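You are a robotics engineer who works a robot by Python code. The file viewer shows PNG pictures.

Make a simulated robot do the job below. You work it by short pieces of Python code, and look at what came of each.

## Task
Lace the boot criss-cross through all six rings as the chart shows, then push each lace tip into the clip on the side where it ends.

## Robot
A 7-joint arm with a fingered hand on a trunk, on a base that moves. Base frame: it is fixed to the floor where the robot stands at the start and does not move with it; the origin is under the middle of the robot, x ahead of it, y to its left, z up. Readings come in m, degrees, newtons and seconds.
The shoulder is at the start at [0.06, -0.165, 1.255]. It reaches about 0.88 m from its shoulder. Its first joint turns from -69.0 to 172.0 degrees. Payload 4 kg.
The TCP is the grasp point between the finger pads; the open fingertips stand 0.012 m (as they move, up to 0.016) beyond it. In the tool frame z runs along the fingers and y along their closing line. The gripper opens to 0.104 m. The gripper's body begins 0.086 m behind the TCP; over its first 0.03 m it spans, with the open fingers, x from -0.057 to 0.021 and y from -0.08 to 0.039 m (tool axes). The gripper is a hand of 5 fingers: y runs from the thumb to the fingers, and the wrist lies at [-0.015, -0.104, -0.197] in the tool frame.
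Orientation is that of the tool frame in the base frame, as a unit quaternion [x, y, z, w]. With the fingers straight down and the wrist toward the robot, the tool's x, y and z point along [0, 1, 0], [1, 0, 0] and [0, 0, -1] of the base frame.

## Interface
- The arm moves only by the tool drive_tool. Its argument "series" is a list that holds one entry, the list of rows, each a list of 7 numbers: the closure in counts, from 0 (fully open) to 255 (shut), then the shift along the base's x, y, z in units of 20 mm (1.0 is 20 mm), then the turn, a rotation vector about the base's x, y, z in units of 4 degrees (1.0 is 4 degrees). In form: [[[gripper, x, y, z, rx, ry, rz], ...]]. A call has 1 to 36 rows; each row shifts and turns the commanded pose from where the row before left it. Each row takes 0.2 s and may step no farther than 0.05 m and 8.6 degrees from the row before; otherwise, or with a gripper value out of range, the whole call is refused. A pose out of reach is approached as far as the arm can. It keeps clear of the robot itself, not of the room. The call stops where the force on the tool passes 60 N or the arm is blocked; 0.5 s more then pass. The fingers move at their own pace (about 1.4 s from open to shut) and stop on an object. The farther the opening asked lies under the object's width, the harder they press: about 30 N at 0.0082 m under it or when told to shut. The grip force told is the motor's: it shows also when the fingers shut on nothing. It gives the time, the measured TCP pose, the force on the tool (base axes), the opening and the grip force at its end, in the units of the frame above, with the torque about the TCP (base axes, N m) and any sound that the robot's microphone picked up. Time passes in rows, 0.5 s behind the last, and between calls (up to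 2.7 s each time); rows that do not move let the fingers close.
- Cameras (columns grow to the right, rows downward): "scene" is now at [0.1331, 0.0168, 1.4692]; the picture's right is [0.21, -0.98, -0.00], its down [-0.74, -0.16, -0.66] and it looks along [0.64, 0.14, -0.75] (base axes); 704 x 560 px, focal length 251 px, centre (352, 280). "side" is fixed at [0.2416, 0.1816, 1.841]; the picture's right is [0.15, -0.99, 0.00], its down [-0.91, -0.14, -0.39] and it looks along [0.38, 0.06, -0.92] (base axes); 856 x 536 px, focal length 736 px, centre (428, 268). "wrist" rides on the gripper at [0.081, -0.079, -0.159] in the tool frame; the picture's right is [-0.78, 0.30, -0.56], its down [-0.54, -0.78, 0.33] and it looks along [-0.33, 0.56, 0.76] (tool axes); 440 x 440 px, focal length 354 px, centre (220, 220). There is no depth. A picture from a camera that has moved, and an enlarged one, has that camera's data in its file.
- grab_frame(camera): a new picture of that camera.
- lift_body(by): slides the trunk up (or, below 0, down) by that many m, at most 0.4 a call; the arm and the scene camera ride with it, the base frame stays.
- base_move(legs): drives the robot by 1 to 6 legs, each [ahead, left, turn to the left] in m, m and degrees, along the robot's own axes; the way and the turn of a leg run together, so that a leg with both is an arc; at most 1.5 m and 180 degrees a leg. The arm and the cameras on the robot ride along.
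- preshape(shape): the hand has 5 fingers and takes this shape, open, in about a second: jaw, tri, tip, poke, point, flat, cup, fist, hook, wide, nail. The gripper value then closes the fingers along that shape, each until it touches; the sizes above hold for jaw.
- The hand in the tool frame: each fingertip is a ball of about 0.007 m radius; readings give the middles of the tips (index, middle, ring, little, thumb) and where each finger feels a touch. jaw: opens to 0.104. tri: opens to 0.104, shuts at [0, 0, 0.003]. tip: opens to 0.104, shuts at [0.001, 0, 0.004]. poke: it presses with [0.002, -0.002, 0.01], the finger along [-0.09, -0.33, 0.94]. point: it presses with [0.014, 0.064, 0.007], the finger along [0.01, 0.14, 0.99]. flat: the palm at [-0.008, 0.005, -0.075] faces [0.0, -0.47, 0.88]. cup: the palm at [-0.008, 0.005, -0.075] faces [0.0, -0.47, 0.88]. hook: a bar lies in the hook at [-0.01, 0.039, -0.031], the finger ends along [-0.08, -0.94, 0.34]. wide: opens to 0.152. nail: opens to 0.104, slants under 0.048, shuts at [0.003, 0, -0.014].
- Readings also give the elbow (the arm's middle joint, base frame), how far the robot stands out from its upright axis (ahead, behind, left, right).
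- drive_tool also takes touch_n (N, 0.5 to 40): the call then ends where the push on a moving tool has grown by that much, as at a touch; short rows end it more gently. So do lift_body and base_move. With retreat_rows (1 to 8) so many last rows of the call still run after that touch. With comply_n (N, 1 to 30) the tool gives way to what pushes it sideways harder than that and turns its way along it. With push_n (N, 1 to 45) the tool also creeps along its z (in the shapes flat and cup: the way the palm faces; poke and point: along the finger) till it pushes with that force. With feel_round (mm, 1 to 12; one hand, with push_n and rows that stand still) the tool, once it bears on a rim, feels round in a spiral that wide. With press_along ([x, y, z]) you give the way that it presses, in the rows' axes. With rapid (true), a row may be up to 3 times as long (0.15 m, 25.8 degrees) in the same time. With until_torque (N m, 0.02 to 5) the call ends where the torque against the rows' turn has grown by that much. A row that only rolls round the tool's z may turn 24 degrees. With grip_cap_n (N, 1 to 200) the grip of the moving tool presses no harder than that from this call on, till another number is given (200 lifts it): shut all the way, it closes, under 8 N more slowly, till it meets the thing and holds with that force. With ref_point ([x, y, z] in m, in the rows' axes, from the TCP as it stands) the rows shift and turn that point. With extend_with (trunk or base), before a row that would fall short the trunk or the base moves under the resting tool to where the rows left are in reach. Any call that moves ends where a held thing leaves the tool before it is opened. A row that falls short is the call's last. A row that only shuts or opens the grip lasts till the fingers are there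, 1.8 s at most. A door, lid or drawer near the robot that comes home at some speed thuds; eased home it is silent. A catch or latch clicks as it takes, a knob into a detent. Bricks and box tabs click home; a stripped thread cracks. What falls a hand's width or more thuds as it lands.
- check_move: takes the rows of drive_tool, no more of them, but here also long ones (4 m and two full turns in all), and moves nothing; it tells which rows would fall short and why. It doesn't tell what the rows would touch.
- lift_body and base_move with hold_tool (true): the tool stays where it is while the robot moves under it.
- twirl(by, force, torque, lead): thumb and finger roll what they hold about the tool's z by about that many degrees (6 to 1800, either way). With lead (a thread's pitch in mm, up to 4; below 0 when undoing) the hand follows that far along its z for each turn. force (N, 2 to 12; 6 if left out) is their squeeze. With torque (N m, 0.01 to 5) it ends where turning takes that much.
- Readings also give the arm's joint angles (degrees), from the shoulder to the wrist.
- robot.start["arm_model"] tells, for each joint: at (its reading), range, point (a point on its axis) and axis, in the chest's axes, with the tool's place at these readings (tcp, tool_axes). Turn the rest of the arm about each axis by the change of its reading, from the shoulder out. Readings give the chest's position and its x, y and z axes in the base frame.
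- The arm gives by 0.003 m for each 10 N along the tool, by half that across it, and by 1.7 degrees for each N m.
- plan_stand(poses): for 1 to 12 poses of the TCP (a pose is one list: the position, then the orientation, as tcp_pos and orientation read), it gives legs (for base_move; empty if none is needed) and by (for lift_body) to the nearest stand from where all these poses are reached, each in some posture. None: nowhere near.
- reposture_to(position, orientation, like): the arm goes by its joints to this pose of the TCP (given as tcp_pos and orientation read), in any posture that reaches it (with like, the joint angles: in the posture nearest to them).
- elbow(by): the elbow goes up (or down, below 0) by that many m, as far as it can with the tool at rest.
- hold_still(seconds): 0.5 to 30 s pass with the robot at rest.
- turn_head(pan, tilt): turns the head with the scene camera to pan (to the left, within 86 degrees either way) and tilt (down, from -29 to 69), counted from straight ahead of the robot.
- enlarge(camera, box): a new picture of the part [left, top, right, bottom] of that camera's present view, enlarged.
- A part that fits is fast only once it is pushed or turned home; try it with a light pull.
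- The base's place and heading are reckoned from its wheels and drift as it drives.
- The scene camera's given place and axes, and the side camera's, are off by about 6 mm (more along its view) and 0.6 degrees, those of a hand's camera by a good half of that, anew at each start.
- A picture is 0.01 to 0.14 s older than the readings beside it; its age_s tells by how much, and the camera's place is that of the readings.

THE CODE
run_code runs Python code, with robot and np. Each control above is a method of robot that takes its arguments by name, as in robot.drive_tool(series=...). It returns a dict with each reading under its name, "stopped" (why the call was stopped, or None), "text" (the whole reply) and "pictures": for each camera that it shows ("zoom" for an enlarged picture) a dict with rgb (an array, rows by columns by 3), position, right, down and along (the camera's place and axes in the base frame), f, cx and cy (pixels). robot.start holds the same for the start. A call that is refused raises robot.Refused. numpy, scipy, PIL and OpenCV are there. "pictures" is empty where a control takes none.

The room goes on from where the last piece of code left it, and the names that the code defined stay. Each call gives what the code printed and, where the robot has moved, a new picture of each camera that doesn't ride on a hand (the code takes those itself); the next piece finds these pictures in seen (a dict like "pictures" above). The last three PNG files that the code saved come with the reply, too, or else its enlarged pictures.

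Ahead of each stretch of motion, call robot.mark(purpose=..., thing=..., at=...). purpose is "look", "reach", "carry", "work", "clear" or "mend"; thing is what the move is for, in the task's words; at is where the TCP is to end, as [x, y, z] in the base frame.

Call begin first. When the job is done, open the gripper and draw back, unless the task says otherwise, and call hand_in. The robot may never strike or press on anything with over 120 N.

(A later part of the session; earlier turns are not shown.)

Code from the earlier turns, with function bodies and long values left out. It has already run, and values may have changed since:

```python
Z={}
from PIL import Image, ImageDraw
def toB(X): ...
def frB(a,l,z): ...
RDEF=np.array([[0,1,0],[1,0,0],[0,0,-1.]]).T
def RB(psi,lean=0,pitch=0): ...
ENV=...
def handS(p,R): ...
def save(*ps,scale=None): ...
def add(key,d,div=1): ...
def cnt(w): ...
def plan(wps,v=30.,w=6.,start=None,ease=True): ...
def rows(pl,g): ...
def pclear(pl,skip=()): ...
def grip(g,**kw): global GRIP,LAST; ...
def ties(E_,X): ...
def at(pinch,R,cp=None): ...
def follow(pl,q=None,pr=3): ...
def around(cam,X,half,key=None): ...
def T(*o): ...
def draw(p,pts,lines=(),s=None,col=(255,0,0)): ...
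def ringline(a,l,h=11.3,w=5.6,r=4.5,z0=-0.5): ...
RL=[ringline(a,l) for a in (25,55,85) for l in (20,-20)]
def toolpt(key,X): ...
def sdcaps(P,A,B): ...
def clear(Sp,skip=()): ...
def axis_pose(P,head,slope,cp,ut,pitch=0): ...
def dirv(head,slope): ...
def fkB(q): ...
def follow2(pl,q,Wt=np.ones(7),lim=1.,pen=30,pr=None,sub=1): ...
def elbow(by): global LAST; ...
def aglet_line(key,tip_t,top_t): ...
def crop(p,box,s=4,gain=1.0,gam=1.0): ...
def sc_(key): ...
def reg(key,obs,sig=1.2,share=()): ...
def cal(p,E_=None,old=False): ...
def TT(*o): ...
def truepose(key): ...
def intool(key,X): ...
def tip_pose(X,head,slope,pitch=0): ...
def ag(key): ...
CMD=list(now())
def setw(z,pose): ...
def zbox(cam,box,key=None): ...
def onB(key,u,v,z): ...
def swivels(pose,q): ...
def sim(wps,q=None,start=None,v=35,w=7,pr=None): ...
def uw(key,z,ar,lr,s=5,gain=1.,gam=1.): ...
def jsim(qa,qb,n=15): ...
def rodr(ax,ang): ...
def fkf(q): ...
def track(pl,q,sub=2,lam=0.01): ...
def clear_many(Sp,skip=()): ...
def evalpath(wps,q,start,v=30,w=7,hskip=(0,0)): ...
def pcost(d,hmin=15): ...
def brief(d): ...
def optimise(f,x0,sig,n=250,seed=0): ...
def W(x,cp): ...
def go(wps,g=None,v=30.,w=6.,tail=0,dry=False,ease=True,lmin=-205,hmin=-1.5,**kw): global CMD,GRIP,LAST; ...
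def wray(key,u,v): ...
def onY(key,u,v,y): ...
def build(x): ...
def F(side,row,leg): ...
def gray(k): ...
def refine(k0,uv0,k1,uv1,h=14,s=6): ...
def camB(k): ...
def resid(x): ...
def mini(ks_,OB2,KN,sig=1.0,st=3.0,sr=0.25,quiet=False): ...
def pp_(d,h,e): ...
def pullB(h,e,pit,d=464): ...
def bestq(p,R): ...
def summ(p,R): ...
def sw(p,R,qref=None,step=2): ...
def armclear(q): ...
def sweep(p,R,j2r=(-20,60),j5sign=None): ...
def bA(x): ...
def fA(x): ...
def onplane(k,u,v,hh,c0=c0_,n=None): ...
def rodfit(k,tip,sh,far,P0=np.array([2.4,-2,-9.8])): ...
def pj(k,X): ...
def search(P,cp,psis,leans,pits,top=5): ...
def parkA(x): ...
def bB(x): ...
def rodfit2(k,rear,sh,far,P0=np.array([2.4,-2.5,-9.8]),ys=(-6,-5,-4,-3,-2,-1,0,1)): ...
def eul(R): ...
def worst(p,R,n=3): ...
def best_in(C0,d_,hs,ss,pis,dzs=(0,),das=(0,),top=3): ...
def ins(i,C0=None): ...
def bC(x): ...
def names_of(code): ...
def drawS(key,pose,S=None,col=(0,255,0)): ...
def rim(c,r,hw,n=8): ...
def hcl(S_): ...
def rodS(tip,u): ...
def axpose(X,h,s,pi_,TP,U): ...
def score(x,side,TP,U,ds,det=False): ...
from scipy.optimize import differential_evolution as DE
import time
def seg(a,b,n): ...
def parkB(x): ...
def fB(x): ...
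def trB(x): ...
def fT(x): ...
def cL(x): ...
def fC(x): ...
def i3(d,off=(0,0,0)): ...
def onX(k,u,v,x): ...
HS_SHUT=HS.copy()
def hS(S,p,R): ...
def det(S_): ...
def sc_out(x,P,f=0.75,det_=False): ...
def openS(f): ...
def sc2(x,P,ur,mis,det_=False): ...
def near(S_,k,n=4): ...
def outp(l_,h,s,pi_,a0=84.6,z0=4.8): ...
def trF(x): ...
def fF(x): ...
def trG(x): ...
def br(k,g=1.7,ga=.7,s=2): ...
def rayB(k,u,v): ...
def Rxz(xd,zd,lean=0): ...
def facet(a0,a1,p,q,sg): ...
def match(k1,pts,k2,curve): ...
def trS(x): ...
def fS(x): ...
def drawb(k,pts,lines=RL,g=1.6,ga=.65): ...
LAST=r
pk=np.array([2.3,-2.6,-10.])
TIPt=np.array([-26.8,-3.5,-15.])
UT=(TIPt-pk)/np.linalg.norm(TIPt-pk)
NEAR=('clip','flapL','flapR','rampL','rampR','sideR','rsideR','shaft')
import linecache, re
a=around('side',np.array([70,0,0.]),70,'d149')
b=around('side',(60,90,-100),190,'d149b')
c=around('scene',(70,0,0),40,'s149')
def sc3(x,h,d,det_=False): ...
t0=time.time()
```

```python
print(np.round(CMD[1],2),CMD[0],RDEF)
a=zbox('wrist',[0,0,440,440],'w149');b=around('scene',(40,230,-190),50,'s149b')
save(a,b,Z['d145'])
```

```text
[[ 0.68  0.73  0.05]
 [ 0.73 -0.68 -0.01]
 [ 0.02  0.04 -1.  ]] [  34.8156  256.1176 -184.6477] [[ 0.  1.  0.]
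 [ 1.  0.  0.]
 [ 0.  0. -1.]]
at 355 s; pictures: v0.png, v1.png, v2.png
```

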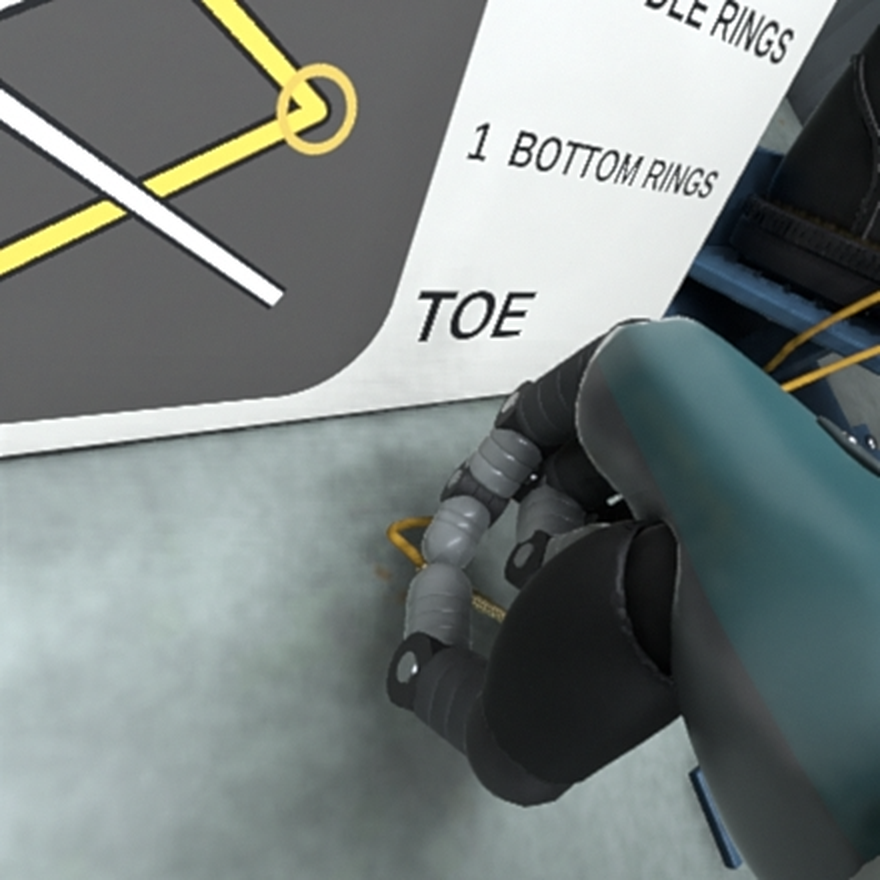

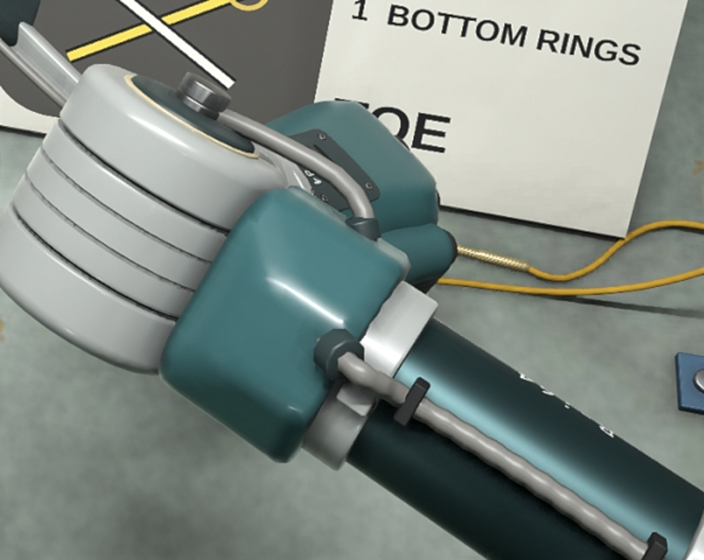

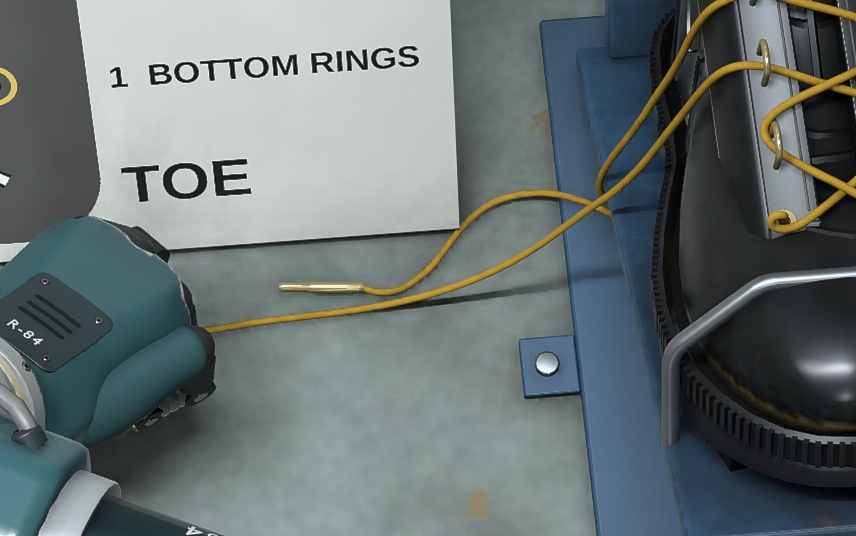

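```python
sg=robot.grab_frame(camera='scene')['pictures']['scene'];sg['cam']='scene'
CS=toB(cal(Z['s149'])['position']);CD=toB(cal(Z['d149'])['position']);print(CS,CD)
def vis(X,C,S):
    d=C-X;L=np.linalg.norm(d);d=d/L;t=np.clip((S[:,:3]-X)@d,0,L);return round(float((np.linalg.norm(X+np.outer(t,d)-S[:,:3],axis=1)-S[:,3]).min()),1)
def pose3(h,d,x):
    s,pi_,dz,da=x;u=dirv(h,s);X=np.array([85+da,-20,5+dz])+d*u;return tip_pose(X,h,s,pi_),X,u
for h,d in [(-60,-12),(-65,-12),(-70,-9),(-65,-2),(-72,-2),(-80,4),(-88,8),(-96,12),(-104,17),(-110,17)]:
    so=DE(sc3,[(15,32),(12,36),(0,2),(-1,1)],args=(h,d),seed=1,popsize=6,maxiter=18,tol=0.02,polish=False)
    (p,R),X,u=pose3(h,d,so.x);S=handS(p,R)[:69];S=S[S[:,3]>2];S=np.delete(S,[66,67,68],0) if len(S)>68 else S
    Cw=p+R@np.array([81,-79,-159.])
    print(h,d,np.round(so.x,1),round(-so.fun,1),eul(R),'tip vis scene/side/wrist',vis(X,CS,S),vis(X,CD,S),vis(X,Cw,S),'ring',[vis(np.array([85,-20,5.]),C,S) for C in (CS,CD,Cw)],summ(p,R))
```

```text
[-333.6346  320.3863  482.236 ] [-345.4885  168.1304  858.2208]
-60 -12 [27.3 29.9  2.  -1. ] 7.3 [ 37.7 -34.7  33.8] tip vis scene/side/wrist 0.6 1.5 2.6 ring [3.0, -5.7, -3.8] m 55 q [ 55.  78. -78.  89.  -3.  36. 110.]
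-65 -12 [24.9 28.2  1.9 -0.9] 7.0 [ 32.3 -32.5  31.6] tip vis scene/side/wrist 2.2 -0.3 2.6 ring [4.9, -5.5, -3.7] m 51 q [  7.  55.  -2.  93. 113. -48. -28.]
-70 -9 [20.4 25.9  1.9 -1. ] 5.8 [ 26.6 -28.2  28.5] tip vis scene/side/wrist 4.6 -2.6 2.6 ring [5.4, -3.8, -2.2] m 46 q [  7.  64. -10.  98. 113. -35. -24.]
-65 -2 [30.7 27.1  0.9 -0.7] 2.2 [ 32.6 -38.3  31.3] tip vis scene/side/wrist -0.8 2.6 2.6 ring [-0.6, 1.5, 1.3] m 56 q [ 55.  77. -78.  88.  -4.  34. 115.]
-72 -2 [30.7 27.4  0.   0.2] 3.9 [ 25.7 -38.3  31.6] tip vis scene/side/wrist 0.2 1.6 2.6 ring [0.5, 0.5, 1.5] m 51 q [  5.  54.  -1.  93. 112. -43. -21.]
-80 4 [23.4 25.7  1.8 -0.9] 1.9 [ 16.7 -31.2  28.6] tip vis scene/side/wrist 4.2 -1.9 2.6 ring [1.6, 0.7, 4.4] m 44 q [  7.  72. -20. 100. 116. -18. -16.]
-88 8 [30.1 25.7  2.  -0.7] 0.7 [  9.3 -38.   29.6] tip vis scene/side/wrist 2.8 -0.1 2.6 ring [-1.3, 4.9, 6.5] m 41 q [  72.   82. -102.  103. -110.   -9. -130.]
-96 12 [16.8 26.2  1.9 -0.9] 0.7 [  0.4 -24.6  28.4] tip vis scene/side/wrist 5.2 -6.8 2.6 ring [2.1, 1.8, 5.5] m 33 q [ 53.  82. -79. 111.  -9. -18. 119.]
-104 17 [25.7 20.7  1.2 -0.9] 1.9 [ -7.9 -34.1  23.6] tip vis scene/side/wrist 5.7 0.2 2.6 ring [-1.6, 2.5, 2.5] m 34 q [ 52.  82. -78. 110.  -4. -19. 125.]
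-110 17 [23.8 19.9  0.9 -0.5] 2.4 [-14.2 -32.3  22.5] tip vis scene/side/wrist 4.5 -3.7 2.6 ring [-0.7, 3.2, 2.5] m 31 q [ 60.  81. -86. 113.  -1. -28. 125.]
at 355 s; pictures: none, as the robot has not moved
```

```python
q_now=np.array(LAST['joint angles'])
hv,Xh,uh=pose3(-63,-12,[22,28,2.5,-0.5])
print(eul(hv[1]),hv[0]+hv[1]@pk,clear(handS(*hv)))
for var in ([(35,235,-115,-25,-4,4),(26,165,-5,5,-12,14),(30,75,44,32,-23,26)],
            [(35,235,-115,-20,-4,4),(26,165,-5,15,-8,14),(30,75,44,40,-20,26)],
            [(35,235,-115,-25,-10,4),(26,165,-5,5,-25,10),(30,75,44,32,-30,22)]):
    w=W(np.array(var,float),pk)+[hv]
    d=evalpath(w,q_now,CMD,v=26,w=6);print(brief(d))
print(np.round(d['o']))
```

```text
[ 34.  -29.6  30.9] [67.0144 14.3174 23.0612] (6.3, 'clip')
{'hand': 6.0, 'arm': 39.0, 'el': -201.0, 'm': 4.0, 'err': 0.0, 'step': 40.0, 'L': 567.0, 'q': [38.0, 77.0, -57.0, 93.0, 160.0, -30.0, -60.0], 'elb': [-348.0, -196.0, 207.0], 'n': 19}
{'hand': 6.0, 'arm': 39.0, 'el': -199.0, 'm': 3.0, 'err': 0.0, 'step': 33.0, 'L': 596.0, 'q': [39.0, 78.0, -58.0, 93.0, 161.0, -30.0, -60.0], 'elb': [-347.0, -196.0, 208.0], 'n': 21}
{'hand': 6.0, 'arm': 40.0, 'el': -198.0, 'm': 8.0, 'err': 0.0, 'step': 31.0, 'L': 569.0, 'q': [33.0, 77.0, -50.0, 93.0, 156.0, -31.0, -57.0], 'elb': [-350.0, -195.0, 199.0], 'n': 19}
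[[  36.   21.  -68.   98.    1. -100.  101. -214.   26.   13.   15.    0.]
 [  36.   24.  -68.  102.    2.  -97.   99. -218.    6.   19.   18.    0.]
 [  36.   29.  -67.  108.    4.  -93.   97. -223.  -18.   29.   22.    0.]
 [  36.   34.  -67.  112.    5.  -88.   94. -230.  -43.   41.   27.    0.]
 [  37.   39.  -65.  116.    8.  -82.   91. -239.  -69.   55.   28.    0.]
 [  37.   45.  -64.  120.   12.  -75.   88. -250.  -95.   73.   24.    0.]
 [  38.   50.  -62.  123.   17.  -68.   85. -263. -119.   94.   21.    0.]
 [  38.   56.  -61.  124.   23.  -59.   81. -277. -141.  117.   20.    0.]
 [  39.   62.  -60.  125.   30.  -50.   76. -292. -160.  142.   19.    0.]
 [  41.   67.  -60.  123.   38.  -40.   68. -307. -175.  166.   21.    0.]
 [  44.   71.  -62.  121.   50.  -30.   56. -318. -185.  188.   23.    0.]
 [  49.   75.  -67.  118.   70.  -23.   36. -328. -192.  208.   26.    0.]
 [  51.   77.  -68.  114.  100.  -21.    5. -335. -196.  219.   30.    0.]
 [  47.   78.  -62.  109.  124.  -26.  -22. -341. -197.  218.   35.    0.]
 [  43.   77.  -57.  103.  137.  -34.  -39. -342. -196.  212.   27.    0.]
 [  40.   78.  -54.  101.  144.  -35.  -46. -348. -197.  213.   20.    0.]
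 [  37.   78.  -53.   98.  150.  -33.  -51. -352. -198.  211.   14.    0.]
 [  34.   77.  -51.   95.  154.  -32.  -55. -352. -196.  204.   10.    0.]
 [  33.   77.  -50.   93.  156.  -31.  -57. -350. -195.  199.    8.    0.]]
at 355 s; pictures: none, as the robot has not moved
```

```python
print([k for k in Z if k[0] in 'ds' and re.sub(r'\D','',k) and 83<=int(re.sub(r'\D','',k))<=125])
def mont(keys,w=600):
    ims=[Image.fromarray(Z[k]['rgb']) for k in keys];ims=[im.resize((w,int(im.size[1]*w/im.size[0]))) for im in ims]
    h=max(im.size[1] for im in ims);M=Image.new('RGB',(2*w,h*((len(ims)+1)//2)))
    for i,im in enumerate(ims): M.paste(im,((i%2)*w,(i//2)*h))
    return M
save(mont(['d83','d84','d85','d86']),mont(['s84','s85','s86','s89']))
```

```text
['s83', 'd83', 's83b', 'd83b', 's84', 'd84', 'd84b', 's85', 'd85', 's86', 'd86', 's86b', 's87', 's88', 's89', 's90', 's91', 's92', 's93', 's94', 'd94', 's96', 'd96', 'd97', 's97', 'd98', 's98', 's99', 'd99', 's99b', 'd100', 's100', 'd101', 'd107', 's107', 's108', 'd108', 's109', 'd109', 's110', 'd110', 's111', 's112', 's113', 'd114', 'd118', 's118', 'd119', 's119', 'd120', 's120', 'd121', 's121', 's122', 'd123', 's123', 's124', 'd125', 'd125b']
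at 355 s; pictures: v0.png, v1.png
```

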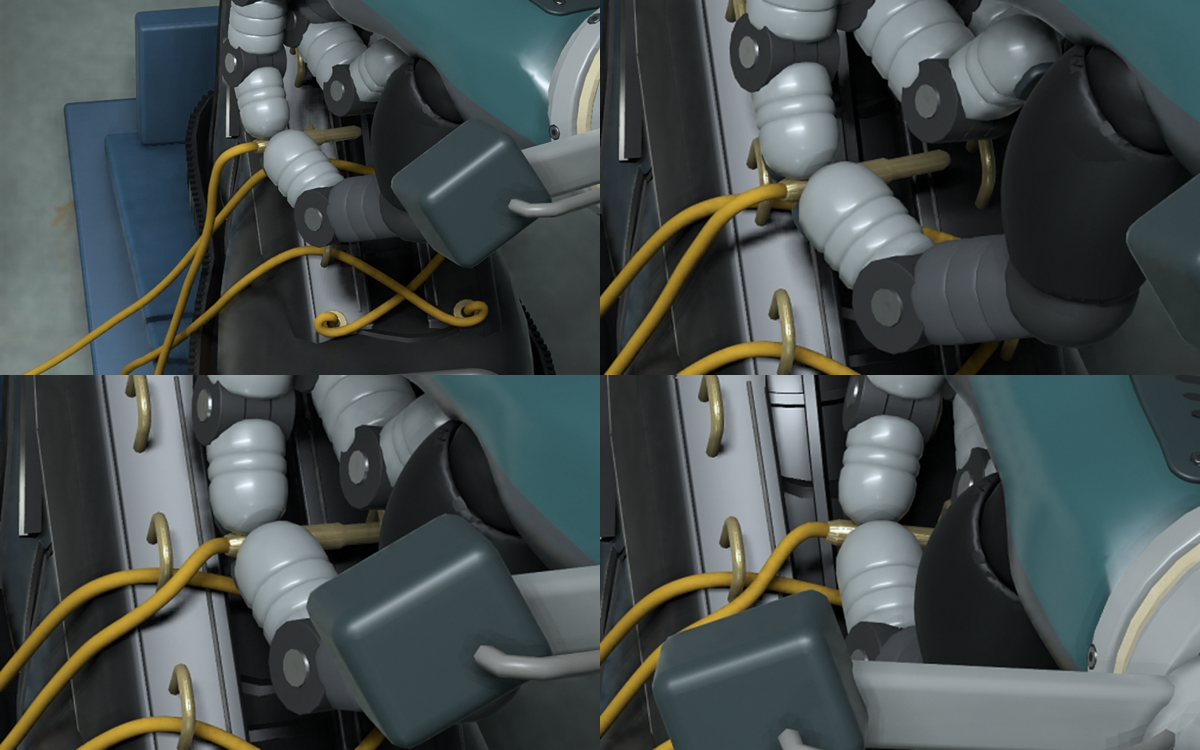

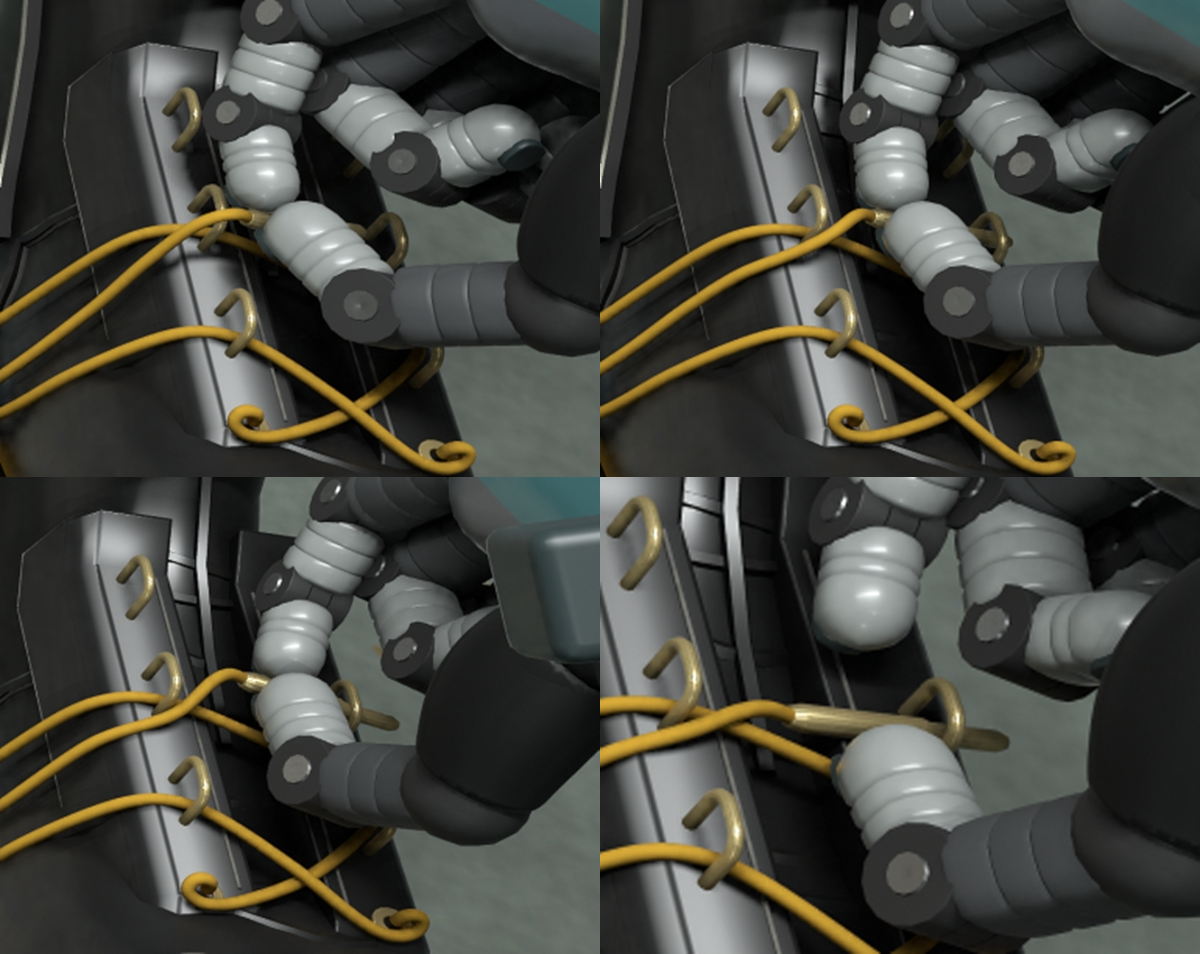

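```python
INS3=[(-12,-66,[22,27,2.5,-0.5]),(-2,-74,[24,26.5,1.0,-0.3]),(7,-88,[21,25.5,1.6,-0.8]),(12,-98,[20,23.5,1.5,-0.8]),(17,-106,[21,21,1.3,-0.7])]
P3=[pose3(h,d,x)[0] for d,h,x in INS3]
for (d,h,x),P in zip(INS3,P3): print(d,h,eul(P[1]),np.round(P[0]+P[1]@pk,1),sc3(x,h,d,True)[:2])
for P in (P3[0],P3[2],P3[4]):
    o=sweep(*P);print()
    o=[x for x in o if -60<x[0][4]<165]
    for q,e_,c in o[::max(1,len(o)//12)]: print(np.round(q),np.round(e_),c)
```

```text
-12 -66 [ 30.9 -29.8  29.9] [68.8 15.2 23.1] ({}, {})
-2 -74 [ 22.9 -31.8  29.6] [76.8  7.7 18.8] ({'clip': 4.0, 'rings': 3.0}, {'rings': 2.1})
7 -88 [  8.6 -28.9  28.1] [83.5  1.  14.7] ({'clip': 0.2, 'flapR': 3.2, 'rings': 0.8}, {'flapR': 3.4, 'sideR': 3.0, 'rings': 1.6})
12 -98 [ -1.8 -28.1  25.9] [86.5 -3.7 12.5] ({'clip': -1.5, 'flapR': 2.3, 'rings': 2.7}, {'flapR': 3.0, 'sideR': 2.7, 'rings': 1.3})
17 -106 [-10.2 -29.4  23.3] [87.5 -8.7 10.8] ({'clip': 0.4, 'flapR': 1.8, 'rings': 3.4}, {'flapR': 2.7, 'sideR': 2.4, 'rings': 1.4})

[ 38.  78. -57.  95. 158. -27. -56.] [-351. -197.  209.] (17.7, 'wall')
[  8.  63. -12.  95. 120. -39. -31.] [-370. -170.  120.] (44.8, 'wall')
[  7.  46.   6.  95.  99. -56. -23.] [-363. -115.   42.] (76.1, 'toe')
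[ 12.  30.  20.  95.  83. -74. -22.] [-332.  -43.  -11.] (52.5, 'toe')
[ 20.  14.  34.  95.  68. -92. -27.] [-281.   36.  -29.] (28.0, 'toe')
[  32.    2.   49.   95.   50. -107.  -36.] [-219.  106.  -11.] (16.2, 'toe')
[  96.   -2.  125.   95.  -47. -109. -109.] [-69. 124. 294.] (88.0, 'toe')
[ 100.   77. -131.   95.   17.   26.   93.] [-321. -196.  274.] (18.5, 'wall')
[ 24.  75. -39.  95. -34.  29. 132.] [-358. -193.  187.] (21.6, 'wall')
[ 92.  -4. 121.  95. 138. 112.  74.] [-68. 137. 274.] (87.9, 'toe')
[106.   7. 137.  95. 119.  98.  63.] [-81.  77. 347.] (87.9, 'toe')
[-56. 139. -11.  95.  84.  59.  55.] [-188.  -94.  398.] (87.6, 'toe')
[-54. 122.   5.  95.  63.  41.  62.] [-251. -156.  361.] (59.4, 'wall')

[ 50.  82. -75. 106. -17.  -3. 127.] [-358. -202.  232.] (12.9, 'wall')
[ -1.  63.  -6. 106.  74. -23.  18.] [-394. -168.  112.] (46.5, 'wall')
[  1.  40.  12. 106.  68. -47.   4.] [-387.  -87.   12.] (60.0, 'toe')
[ 10.  18.  27. 106.  58. -68.  -9.] [-339.   20.  -43.] (43.6, 'toe')
[ 23.  -1.  44. 106.  44. -88. -24.] [-263.  125.  -37.] (30.5, 'toe')
[  42.  -15.   66.  106.   25. -101.  -45.] [-179.  199.   29.] (27.0, 'toe')
[  66.  -19.   92.  106.    1. -107.  -69.] [-109.  222.  136.] (60.1, 'toe')
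[  89.  -13.  118.  106.  -23. -102.  -94.] [-73. 188. 256.] (65.3, 'toe')
[ 107.    2.  139.  106.  -42.  -89. -115.] [-80. 107. 357.] (65.2, 'toe')
[ 50.  82. -75. 106. 163.   3. -53.] [-358. -202.  232.] (12.9, 'wall')
[101.  -5. 131. 106. 145.  95.  73.] [-72. 144. 321.] (65.2, 'toe')
[-55. 146. -15. 106. 116.  57.  41.] [-172.  -65.  415.] (64.9, 'toe')
[-51. 123.   1. 106. 108.  34.  28.] [-256. -154.  372.] (60.5, 'wall')

[ 110.   77. -142.  112.  -14.  -26.  142.] [-325. -197.  286.] (17.7, 'wall')
[  7.  72. -23. 112.  22. -28.  85.] [-380. -189.  162.] (26.0, 'wall')
[ -1.  48.   3. 112.  38. -42.  46.] [-397. -122.   45.] (66.2, 'toe')
[  4.  25.  18. 112.  39. -58.  20.] [-371.  -14.  -34.] (54.9, 'toe')
[ 14.   3.  33. 112.  33. -73.  -2.] [-309.  105.  -54.] (46.9, 'toe')
[ 31. -15.  53. 112.  21. -85. -25.] [-228.  204.   -9.] (38.2, 'toe')
[ 90. -20. 119. 112. -16. -88. -86.] [-82. 228. 263.] (66.3, 'toe')
[ 109.   -4.  141.  112.  -29.  -78. -109.] [-82. 142. 368.] (66.3, 'toe')
[102. -11. 133. 112. 155.  83.  80.] [-77. 181. 330.] (66.2, 'toe')
[ -51.  140.   -8.  112.  -40.  -48. -156.] [-196.  -89.  418.] (66.0, 'toe')
[-60. 107.  25. 112. -20. -28. 153.] [-311. -191.  309.] (23.6, 'wall')
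[-50. 126.   2. 112. 144.  38.   6.] [-246. -145.  384.] (66.1, 'toe')
at 355 s; pictures: none, as the robot has not moved
```

```python
hv=P3[0]
def fC(x):
    w=W(x,pk)+[hv];d=evalpath(w,q_now,CMD,v=26,w=6,hskip=(1,3));o=d['o']
    X=np.reshape(x,(-1,6))
    c=pcost(d,hmin=14)+10*max(0,38-np.abs(o[:,5]).min())+5*max(0,X[-1,0]-38)+5*max(0,15-X[:,0].min())+3*max(0,X[:,0].max()-45)+3*max(0,60-X[-1,1])
    return c
x0=np.array([(35,235,-115,-20,-10,4),(26,165,-5,15,-25,10),(30,75,44,35,-30,22)],float).ravel()
t0=time.time();xC,c=optimise(fC,x0,[5,15,15,12,12,10]*3,n=350);print(time.time()-t0,c);print(np.round(xC.reshape(-1,6)))
d=evalpath(W(xC,pk)+[hv],q_now,CMD,v=26,w=6);print(brief(d));print(np.round(d['o']))
```

```text
12.256503343582153 544.5949836002169
[[ 23. 192. -96. -26.  -6. -16.]
 [ 34. 145. -48.   5. -21. -12.]
 [ 34. 110.  -3.  24. -29.   3.]]
{'hand': 6.0, 'arm': 36.0, 'el': -178.0, 'm': 14.0, 'err': 0.0, 'step': 10.0, 'L': 542.0, 'q': [8.0, 64.0, -12.0, 95.0, 121.0, -39.0, -31.0], 'elb': [-370.0, -170.0, 120.0], 'n': 20}
[[  36.   22.  -67.   98.    4. -101.  100. -215.   23.   14.   14.    0.]
 [  36.   26.  -64.  103.    9. -100.   97. -218.   -1.   22.   15.    0.]
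 [  36.   30.  -60.  107.   16.  -98.   92. -223.  -27.   34.   17.    0.]
 [  37.   35.  -57.  110.   24.  -95.   87. -228.  -48.   46.   20.    0.]
 [  37.   38.  -53.  110.   32.  -92.   82. -233.  -66.   58.   23.    0.]
 [  37.   42.  -51.  112.   36.  -88.   76. -242.  -83.   68.   27.    0.]
 [  36.   45.  -49.  113.   41.  -82.   71. -252.  -99.   77.   31.    0.]
 [  36.   48.  -48.  112.   45.  -77.   64. -261. -112.   86.   32.    0.]
 [  35.   51.  -46.  112.   51.  -72.   58. -268. -123.   95.   32.    0.]
 [  35.   53.  -44.  110.   57.  -67.   50. -276. -132.  103.   34.    0.]
 [  34.   55.  -43.  109.   63.  -63.   42. -284. -141.  111.   35.    0.]
 [  33.   58.  -41.  109.   70.  -59.   34. -293. -149.  119.   35.    0.]
 [  32.   60.  -39.  108.   77.  -56.   25. -301. -156.  126.   36.    0.]
 [  31.   61.  -37.  106.   85.  -53.   15. -308. -161.  130.   38.    0.]
 [  29.   62.  -34.  104.   93.  -52.    5. -315. -164.  133.   40.    0.]
 [  24.   65.  -31.  105.   97.  -46.   -1. -334. -173.  140.   39.    0.]
 [  19.   67.  -26.  103.  104.  -41.   -8. -349. -177.  144.   41.    0.]
 [  14.   67.  -20.  100.  112.  -38.  -19. -361. -178.  140.   44.    0.]
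 [  10.   65.  -15.   97.  118.  -38.  -27. -367. -174.  129.   46.    0.]
 [   8.   64.  -12.   95.  121.  -39.  -31. -370. -170.  120.   43.    0.]]
at 355 s; pictures: none, as the robot has not moved
```

```python
def wC(x): return W(x[:18],pk)+[at((41,52,37),RB(*x[18:21]),pk),hv]
def fC(x):
    w=wC(x);d=evalpath(w,q_now,CMD,v=26,w=6,hskip=(1,3));o=d['o'];X=np.reshape(x[:18],(-1,6))
    o2,_=track(plan(P3[1:],6,4,start=hv),d['q'])
    return pcost(d,hmin=14)+10*max(0,38-np.abs(o[:,5]).min())+10*max(0,33-np.abs(o2[:,5]).min())+5*max(0,15-X[:,0].min())+5*max(0,X[:,0].max()-36)
x0=np.r_[xC,33,-30,20]
t0=time.time();xC2,c=optimise(fC,x0,[5,15,15,12,12,10]*3+[5,5,5],n=400);print(time.time()-t0,c);print(np.round(xC2))
d=evalpath(wC(xC2),q_now,CMD,v=26,w=6);print(brief(d));print(np.round(d['o'][::2]))
pl=plan(wC(xC2),26,6,start=tuple(CMD))
print([(np.round(p+R@pk).tolist(),clear(rodS(p+R@TIPt,R@UT))[0],clear(handS(p,R))[0]) for p,R in zip(pl[0],pl[1])])
o2,_=track(plan(P3[1:],6,4,start=hv),d['q']);print(np.round(o2))
```

```text
18.895087003707886 578.8753670838162
[  21.  228. -128.  -36.    0.  -14.   21.  153.  -33.  -26.   -4.  -22.   31.  125.   -8.   -5.  -24.  -30.   15.  -28.    7.]
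{'hand': 7.0, 'arm': 33.0, 'el': -162.0, 'm': 13.0, 'err': 0.0, 'step': 9.0, 'L': 579.0, 'q': [6.0, 50.0, 3.0, 95.0, 103.0, -52.0, -24.0], 'elb': [-367.0, -129.0, 58.0], 'n': 24}
[[  36.   20.  -67.   97.    4. -102.  101. -213.   29.   12.   13.    0.]
 [  37.   26.  -61.  103.   16. -101.   93. -215.   -1.   25.   14.    0.]
 [  38.   31.  -54.  107.   28. -101.   85. -217.  -32.   43.   14.    0.]
 [  40.   38.  -48.  111.   38. -102.   79. -222.  -66.   67.   13.    0.]
 [  41.   42.  -42.  111.   48. -100.   72. -230.  -89.   84.   15.    0.]
 [  39.   46.  -36.  107.   60.  -94.   61. -245. -105.   90.   21.    0.]
 [  37.   48.  -31.  103.   69.  -89.   49. -257. -115.   93.   26.    0.]
 [  32.   53.  -26.  106.   72.  -80.   40. -283. -134.  100.   35.    0.]
 [  26.   57.  -20.  108.   76.  -71.   29. -312. -151.  109.   36.    0.]
 [  18.   60.  -12.  108.   83.  -62.   15. -339. -161.  113.   36.    0.]
 [   9.   59.   -4.  104.   92.  -54.   -2. -363. -158.   99.   40.    0.]
 [   6.   52.    2.   97.  101.  -52.  -19. -368. -137.   67.   47.    0.]]
[([31.0, 256.0, -169.0], 29.7, 29.4), ([27.0, 249.0, -157.0], 41.0, 40.1), ([23.0, 238.0, -142.0], 56.2, 47.9), ([21.0, 227.0, -126.0], 72.6, 53.8), ([21.0, 212.0, -105.0], 92.9, 62.7), ([21.0, 194.0, -82.0], 106.5, 69.3), ([21.0, 176.0, -60.0], 90.4, 56.7), ([21.0, 161.0, -41.0], 80.6, 49.6), ([21.0, 150.0, -30.0], 70.8, 44.7), ([23.0, 143.0, -23.0], 63.9, 36.3), ([26.0, 136.0, -17.0], 59.4, 27.6), ([29.0, 130.0, -12.0], 55.9, 20.5), ([31.0, 122.0, -6.0], 52.0, 16.4), ([32.0, 113.0, 2.0], 48.0, 18.1), ([33.0, 104.0, 10.0], 45.1, 16.2), ([34.0, 94.0, 19.0], 38.8, 13.7), ([35.0, 83.0, 26.0], 33.9, 16.2), ([37.0, 72.0, 32.0], 28.1, 21.0), ([39.0, 61.0, 36.0], 20.9, 27.3), ([41.0, 51.0, 37.0], 15.5, 25.8), ([47.0,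 40.0, 35.0], 12.5, 17.3), ([56.0, 29.0, 31.0], 12.3, 13.0), ([64.0, 20.0, 26.0], 12.9, 7.7), ([69.0, 15.0, 23.0], 9.0, 6.7)]
[[   6.   50.    3.   95.  102.  -50.  -22. -369. -130.   57.   49.    0.]
 [   5.   50.    3.   96.  100.  -48.  -20. -373. -130.   57.   48.    0.]
 [   3.   50.    4.   97.   98.  -44.  -15. -379. -131.   57.   47.    0.]
 [   2.   51.    3.  100.   93.  -40.  -10. -385. -134.   61.   44.    0.]
 [   0.   52.    3.  102.   87.  -37.   -3. -390. -138.   65.   42.    0.]
 [  -1.   53.    2.  104.   79.  -34.    6. -395. -140.   67.   40.    0.]
 [  -2.   52.    3.  106.   69.  -33.   15. -397. -137.   64.   38.    0.]
 [  -2.   50.    4.  108.   60.  -36.   23. -398. -130.   54.   36.    0.]
 [  -2.   48.    5.  110.   52.  -39.   29. -398. -120.   42.   34.    0.]
 [  -1.   45.    6.  111.   46.  -42.   34. -397. -109.   31.   33.    0.]
 [  -1.   43.    7.  112.   42.  -45.   37. -396. -101.   23.   32.    0.]
 [  -1.   42.    7.  112.   39.  -46.   39. -395.  -96.   19.   32.    0.]]
at 355 s; pictures: none, as the robot has not moved
```

```python
x=np.array([26,222,-115,-30,-5,-10, 25,160,-32,-10,-14,-16, 30,108,18,10,-25,-12, 24,-29,14.])
d=evalpath(wC(x),q_now,CMD,v=26,w=6);print(brief(d));print(np.round(d['o'][::2]))
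pl=plan(wC(x),26,6,start=tuple(CMD))
print([(np.round(p+R@pk).tolist(),clear(rodS(p+R@TIPt,R@UT))[0],clear(handS(p,R))[0]) for p,R in zip(pl[0],pl[1])])
o2,_=track(plan(P3[1:],6,4,start=hv),d['q']);print(np.round(o2[::2]))
```

```text
{'hand': 7.0, 'arm': 36.0, 'el': -180.0, 'm': 14.0, 'err': 0.0, 'step': 11.0, 'L': 559.0, 'q': [7.0, 61.0, -9.0, 95.0, 117.0, -41.0, -30.0], 'elb': [-371.0, -165.0, 110.0], 'n': 20}
[[  36.   21.  -67.   98.    3. -101.  101. -214.   25.   13.   14.    0.]
 [  36.   29.  -61.  106.   15.  -97.   93. -221.  -19.   31.   18.    0.]
 [  38.   37.  -55.  112.   28.  -92.   83. -230.  -62.   56.   23.    0.]
 [  39.   46.  -49.  115.   43.  -85.   71. -245. -102.   86.   29.    0.]
 [  39.   53.  -43.  114.   57.  -78.   57. -265. -133.  114.   30.    0.]
 [  38.   59.  -37.  111.   73.  -71.   40. -285. -154.  135.   33.    0.]
 [  33.   64.  -32.  108.   83.  -61.   24. -312. -169.  146.   36.    0.]
 [  25.   68.  -26.  106.   95.  -52.    6. -337. -179.  154.   38.    0.]
 [  17.   67.  -18.  101.  109.  -47.  -15. -355. -179.  146.   43.    0.]
 [   9.   63.  -11.   97.  116.  -41.  -26. -369. -170.  120.   47.    0.]]
[([32.0, 255.0, -166.0], 32.0, 31.6), ([30.0, 246.0, -152.0], 46.8, 42.0), ([27.0, 234.0, -133.0], 65.8, 50.3), ([26.0, 221.0, -113.0], 85.2, 57.9), ([25.0, 207.0, -93.0], 97.4, 67.0), ([25.0, 191.0, -71.0], 102.2, 69.1), ([25.0, 175.0, -50.0], 89.7, 55.0), ([25.0, 160.0, -32.0], 81.4, 47.9), ([25.0, 145.0, -15.0], 68.4, 43.9), ([27.0, 130.0, 1.0], 57.6, 38.6), ([29.0, 116.0, 13.0], 50.8, 33.6), ([30.0, 103.0, 21.0], 48.4, 27.3), ([32.0, 92.0, 26.0], 41.7, 24.1), ([33.0, 82.0, 31.0], 36.7, 24.0), ([35.0, 72.0, 35.0], 29.0, 25.7), ([38.0, 61.0, 37.0], 21.2, 24.9), ([42.0, 49.0, 37.0], 14.2, 19.3), ([52.0, 35.0, 33.0], 12.0, 12.5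), ([62.0, 22.0, 27.0], 12.3, 7.2), ([69.0, 15.0, 23.0], 9.0, 6.7)]
[[   7.   62.   -9.   95.  117.  -39.  -28. -372. -166.  111.   47.    0.]
 [   5.   63.  -10.   97.  114.  -31.  -22. -379. -170.  118.   47.    0.]
 [   5.   70.  -17.  102.  104.  -18.   -7. -383. -185.  151.   42.    0.]
 [   6.   74.  -22.  106.   63.  -12.   38. -382. -192.  170.   38.    0.]
 [  -1.   64.   -9.  110.   44.  -25.   51. -394. -172.  120.   34.    0.]
 [  -2.   58.   -4.  112.   36.  -34.   57. -396. -156.   90.   32.    0.]]
at 355 s; pictures: none, as the robot has not moved
```

```python
x=np.array([24,226,-122,-35,-2,-13, 23,162,-30,-23,-8,-23, 30,115,14,-3,-23,-26, 16,-28,7.])
d=evalpath(wC(x),q_now,CMD,v=26,w=6);print(brief(d))
o2,_=track(plan(P3[1:],6,4,start=hv),d['q']);print(np.abs(o2[:,5]).min())
assert np.abs(o2[:,5]).min()>24 and d['m']>10
robot.mark(purpose="carry", thing="lace tip to the right top ring", at=[float(v) for v in frB(*hv[0])])
hv0=(hv[0]+np.array([-2,1,2.]),hv[1])
r=go(wC(x)[:-1]+[hv0],v=24,w=5.5,tail=1,hmin=4)
q_now=np.array(LAST['joint angles']); print(armclear(q_now))
zbox('wrist',[110,170,350,410],'w150');around('scene',np.array([70,0,8.]),34,'s150');around('side',np.array([65,10,0.]),60,'d150')
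save(draw(Z['w150'],[],RL),Z['s150'],Z['d150'])
```

```text
{'hand': 7.0, 'arm': 34.0, 'el': -164.0, 'm': 14.0, 'err': 0.0, 'step': 9.0, 'L': 572.0, 'q': [6.0, 51.0, 2.0, 95.0, 104.0, -51.0, -24.0], 'elb': [-368.0, -133.0, 62.0], 'n': 22}
31.484109306868223
rows 25 hand ((7.8, 'clip'), 23, 24) elbow l min -164 joint margin 14 err 0.3 arm (27.8, 'plate') end [   6.   51.    2.   96.  104.  -51.  -24. -370. -134.   63.]
t 360.2 stop None tcpB [72.7 24.5 18.1] F [0.0, -0.4, -1.5] w 0.0 gf 5.2 q [6.3, 51.8, 1.5, 96.2, 103.8, -49.7, -22.6] elbow [-372. -136.   65.] tips [0.0044, 0.0034, -0.0138] [0.0026, -0.0104, -0.0146] chestz 1.2543
    touch: [[0.002, -0.0008, -0.0091], -, -, -, [0.0021, -0.0053, -0.0087]]
    joints allow a turn about the tool's z of: [180.0, -150.0]
read-cmd [0.53 3.2  0.54] [ 0.37  0.05 -0.14]
(79.5, 'wall')
at 360 s; pictures: scene, side, v0.png, v1.png, v2.png
```

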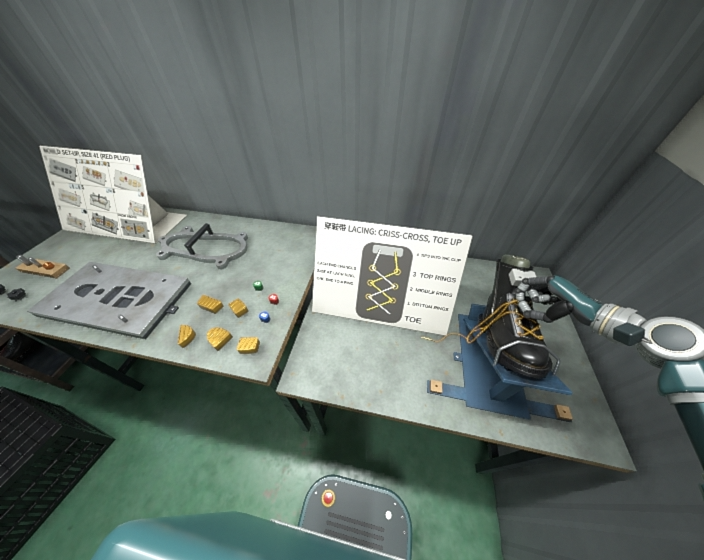

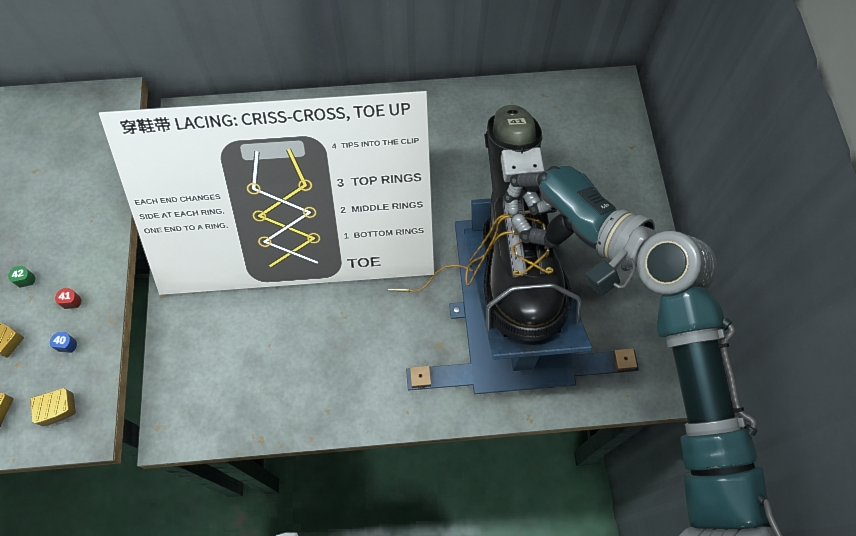

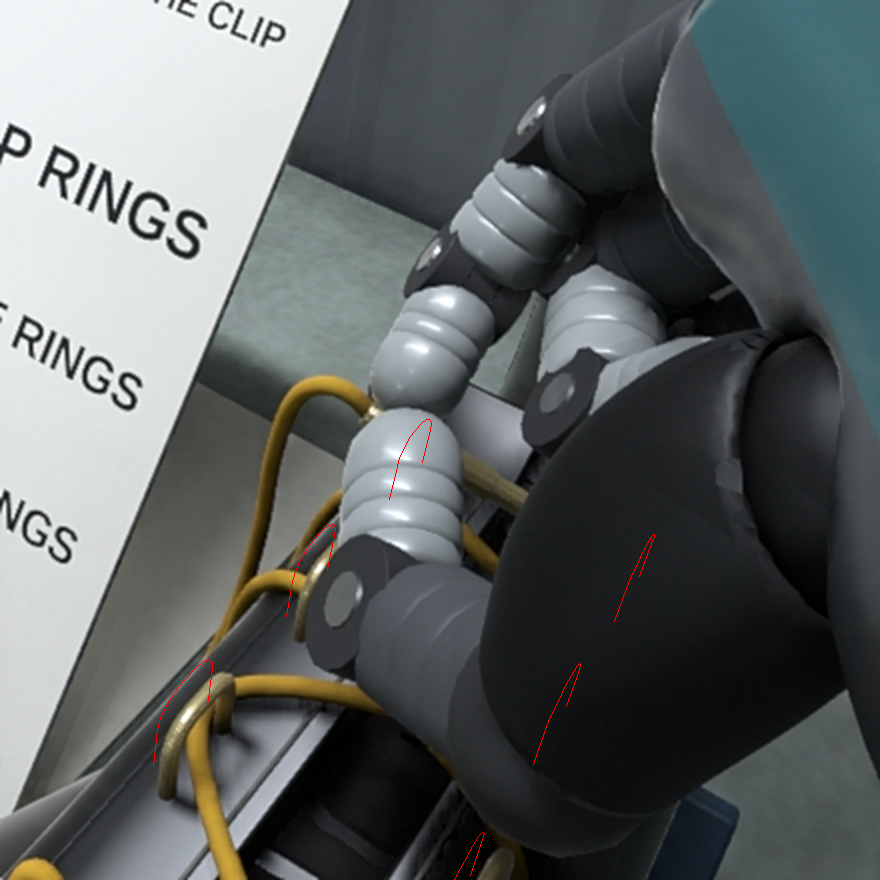

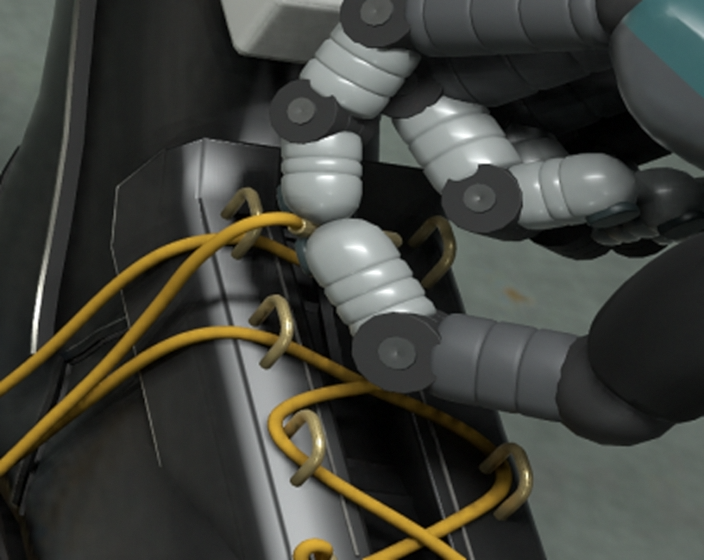

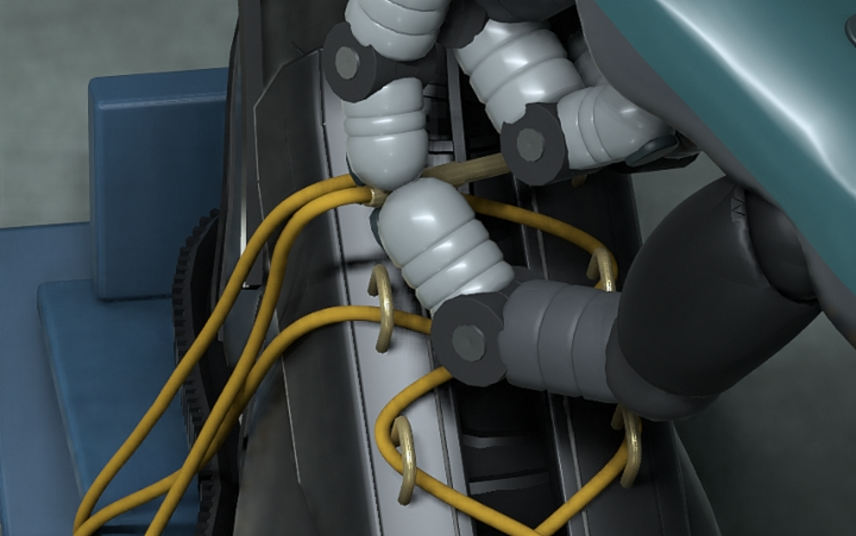

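```python
zbox('wrist',[190,250,270,330],'w150b');around('scene',np.array([75,-5,12.]),14,'s150b');around('side',np.array([75,0,15.]),26,'d150b')
pc,Rc=CMD
save(br('w150b',1.5,.7),br('s150b',1.4,.7),br('d150b',1.4,.7))
reg('w150',[(F('L',1,'f'),(167,795)),(F('L',1,'b'),(222,728)),(F('L',2,'f'),(301,637))],sig=3,share=('w150b',))
print(pc+Rc@pk,pc+Rc@TIPt)
```

```text
w150 shift [ 1.88  3.7  -0.1 ] res [ 0.5 -1.8 -0.4  1.8 -0.3  0.1]
[66.8344 16.1855 25.0612] [77.9746 -8.8357 13.9953]
at 360 s; pictures: v0.png, v1.png, v2.png
```

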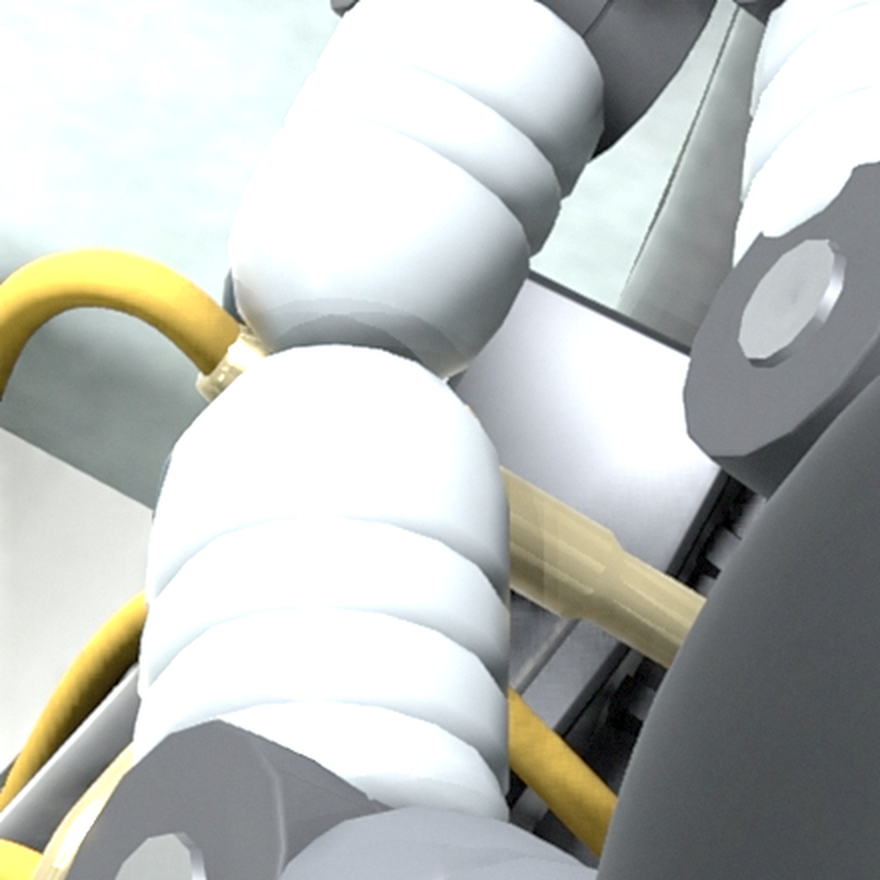

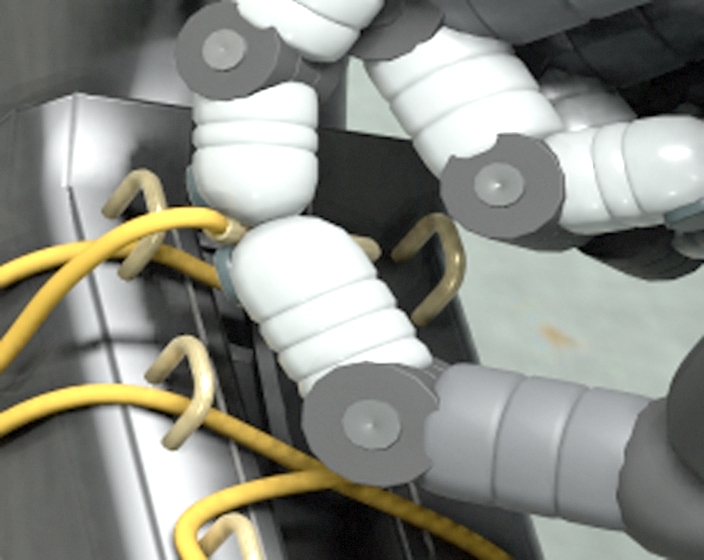

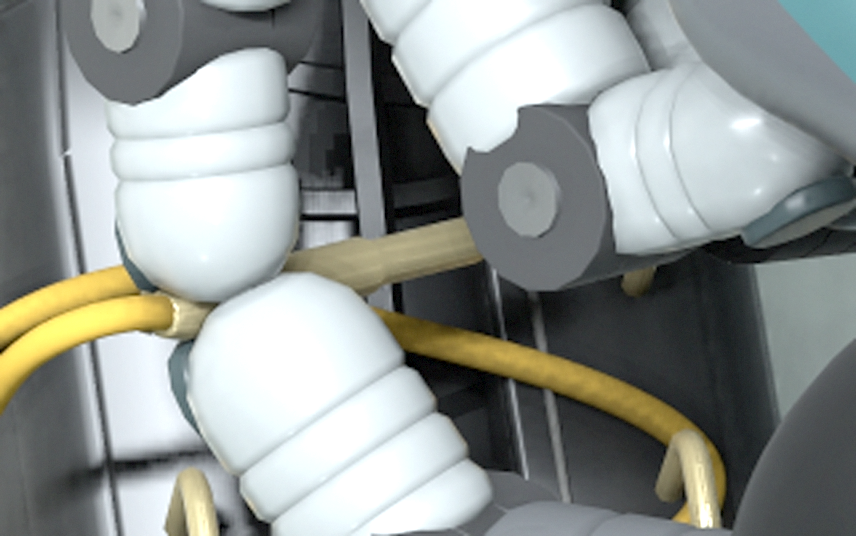

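```python
reg('s150b',[(F('L',3,'b'),(109,211)),(F('L',3,'f'),(127,272)),(F('L',2,'b'),(153,376)),(F('L',2,'f'),(173,442)),(F('R',3,'b'),(401,256))],sig=2)
reg('d150b',[(F('R',3,'f'),(635,286)),(F('R',2,'b'),(668,494))],sig=1.0)
re_=TT(('w150b',222,367),('s150b',221,230),('d150b',166,315));print(re_)
sh_=TT(('w150b',598,577),('d150b',372,264));print(sh_)
rodfit2('w150b',(222,367),(598,577),(688,630))
```

```text
s150b shift [ 0.95  0.38 -2.04] res [ 1.4  0.7 -0.5  0.1  1.4  0.9 -1.3 -0.5 -0.9 -1.1]
d150b shift [ 0.17  0.17 -0.15] res [-0.6  0.9  0.6 -0.9]
(array([65.4, 23.5, 28.2]), [0.0002, 0.0004, 0.0005])
(array([72.8,  5.2, 20.5]), [0.0001, 0.0001])
y -6 sh [-10.6  -6.  -18. ] u [-0.823 -0.214 -0.526] rear [ 6.4 -1.6 -7.2] rear-sh 20.61 tip [-21.3  -8.8 -24.9]
y -5 sh [-11.9  -5.  -16. ] u [-0.905 -0.15  -0.398] rear [ 6.7 -1.9 -7.8] rear-sh 20.54 tip [-23.7  -7.  -21.2]
y -4 sh [-13.2  -4.  -14. ] u [-0.961 -0.085 -0.263] rear [ 7.  -2.2 -8.5] rear-sh 21.02 tip [-25.7  -5.1 -17.4]
y -3 sh [-14.5  -3.  -12. ] u [-0.991 -0.022 -0.131] rear [ 7.3 -2.5 -9.1] rear-sh 22.01 tip [-27.4  -3.3 -13.7]
y -2 sh [-15.8  -2.  -10. ] u [-0.999  0.034 -0.012] rear [ 7.6 -2.8 -9.7] rear-sh 23.42 tip [-28.8  -1.6 -10.1]
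y -1 sh [-17.1  -1.   -7.9] u [-0.992  0.083  0.092] rear [  7.9  -3.1 -10.2] rear-sh 25.18 tip [-30.    0.1  -6.7]
y 0 sh [-18.4   0.   -5.9] u [-0.976  0.123  0.179] rear [  8.2  -3.4 -10.8] rear-sh 27.22 tip [-31.1   1.6  -3.6]
y 1 sh [-19.7   1.   -3.9] u [-0.955  0.157  0.252] rear [  8.4  -3.6 -11.3] rear-sh 29.46 tip [-32.1   3.   -0.6]
P [ 2.3956 -2.6277 -9.7397]
at 360 s; pictures: none, as the robot has not moved
```

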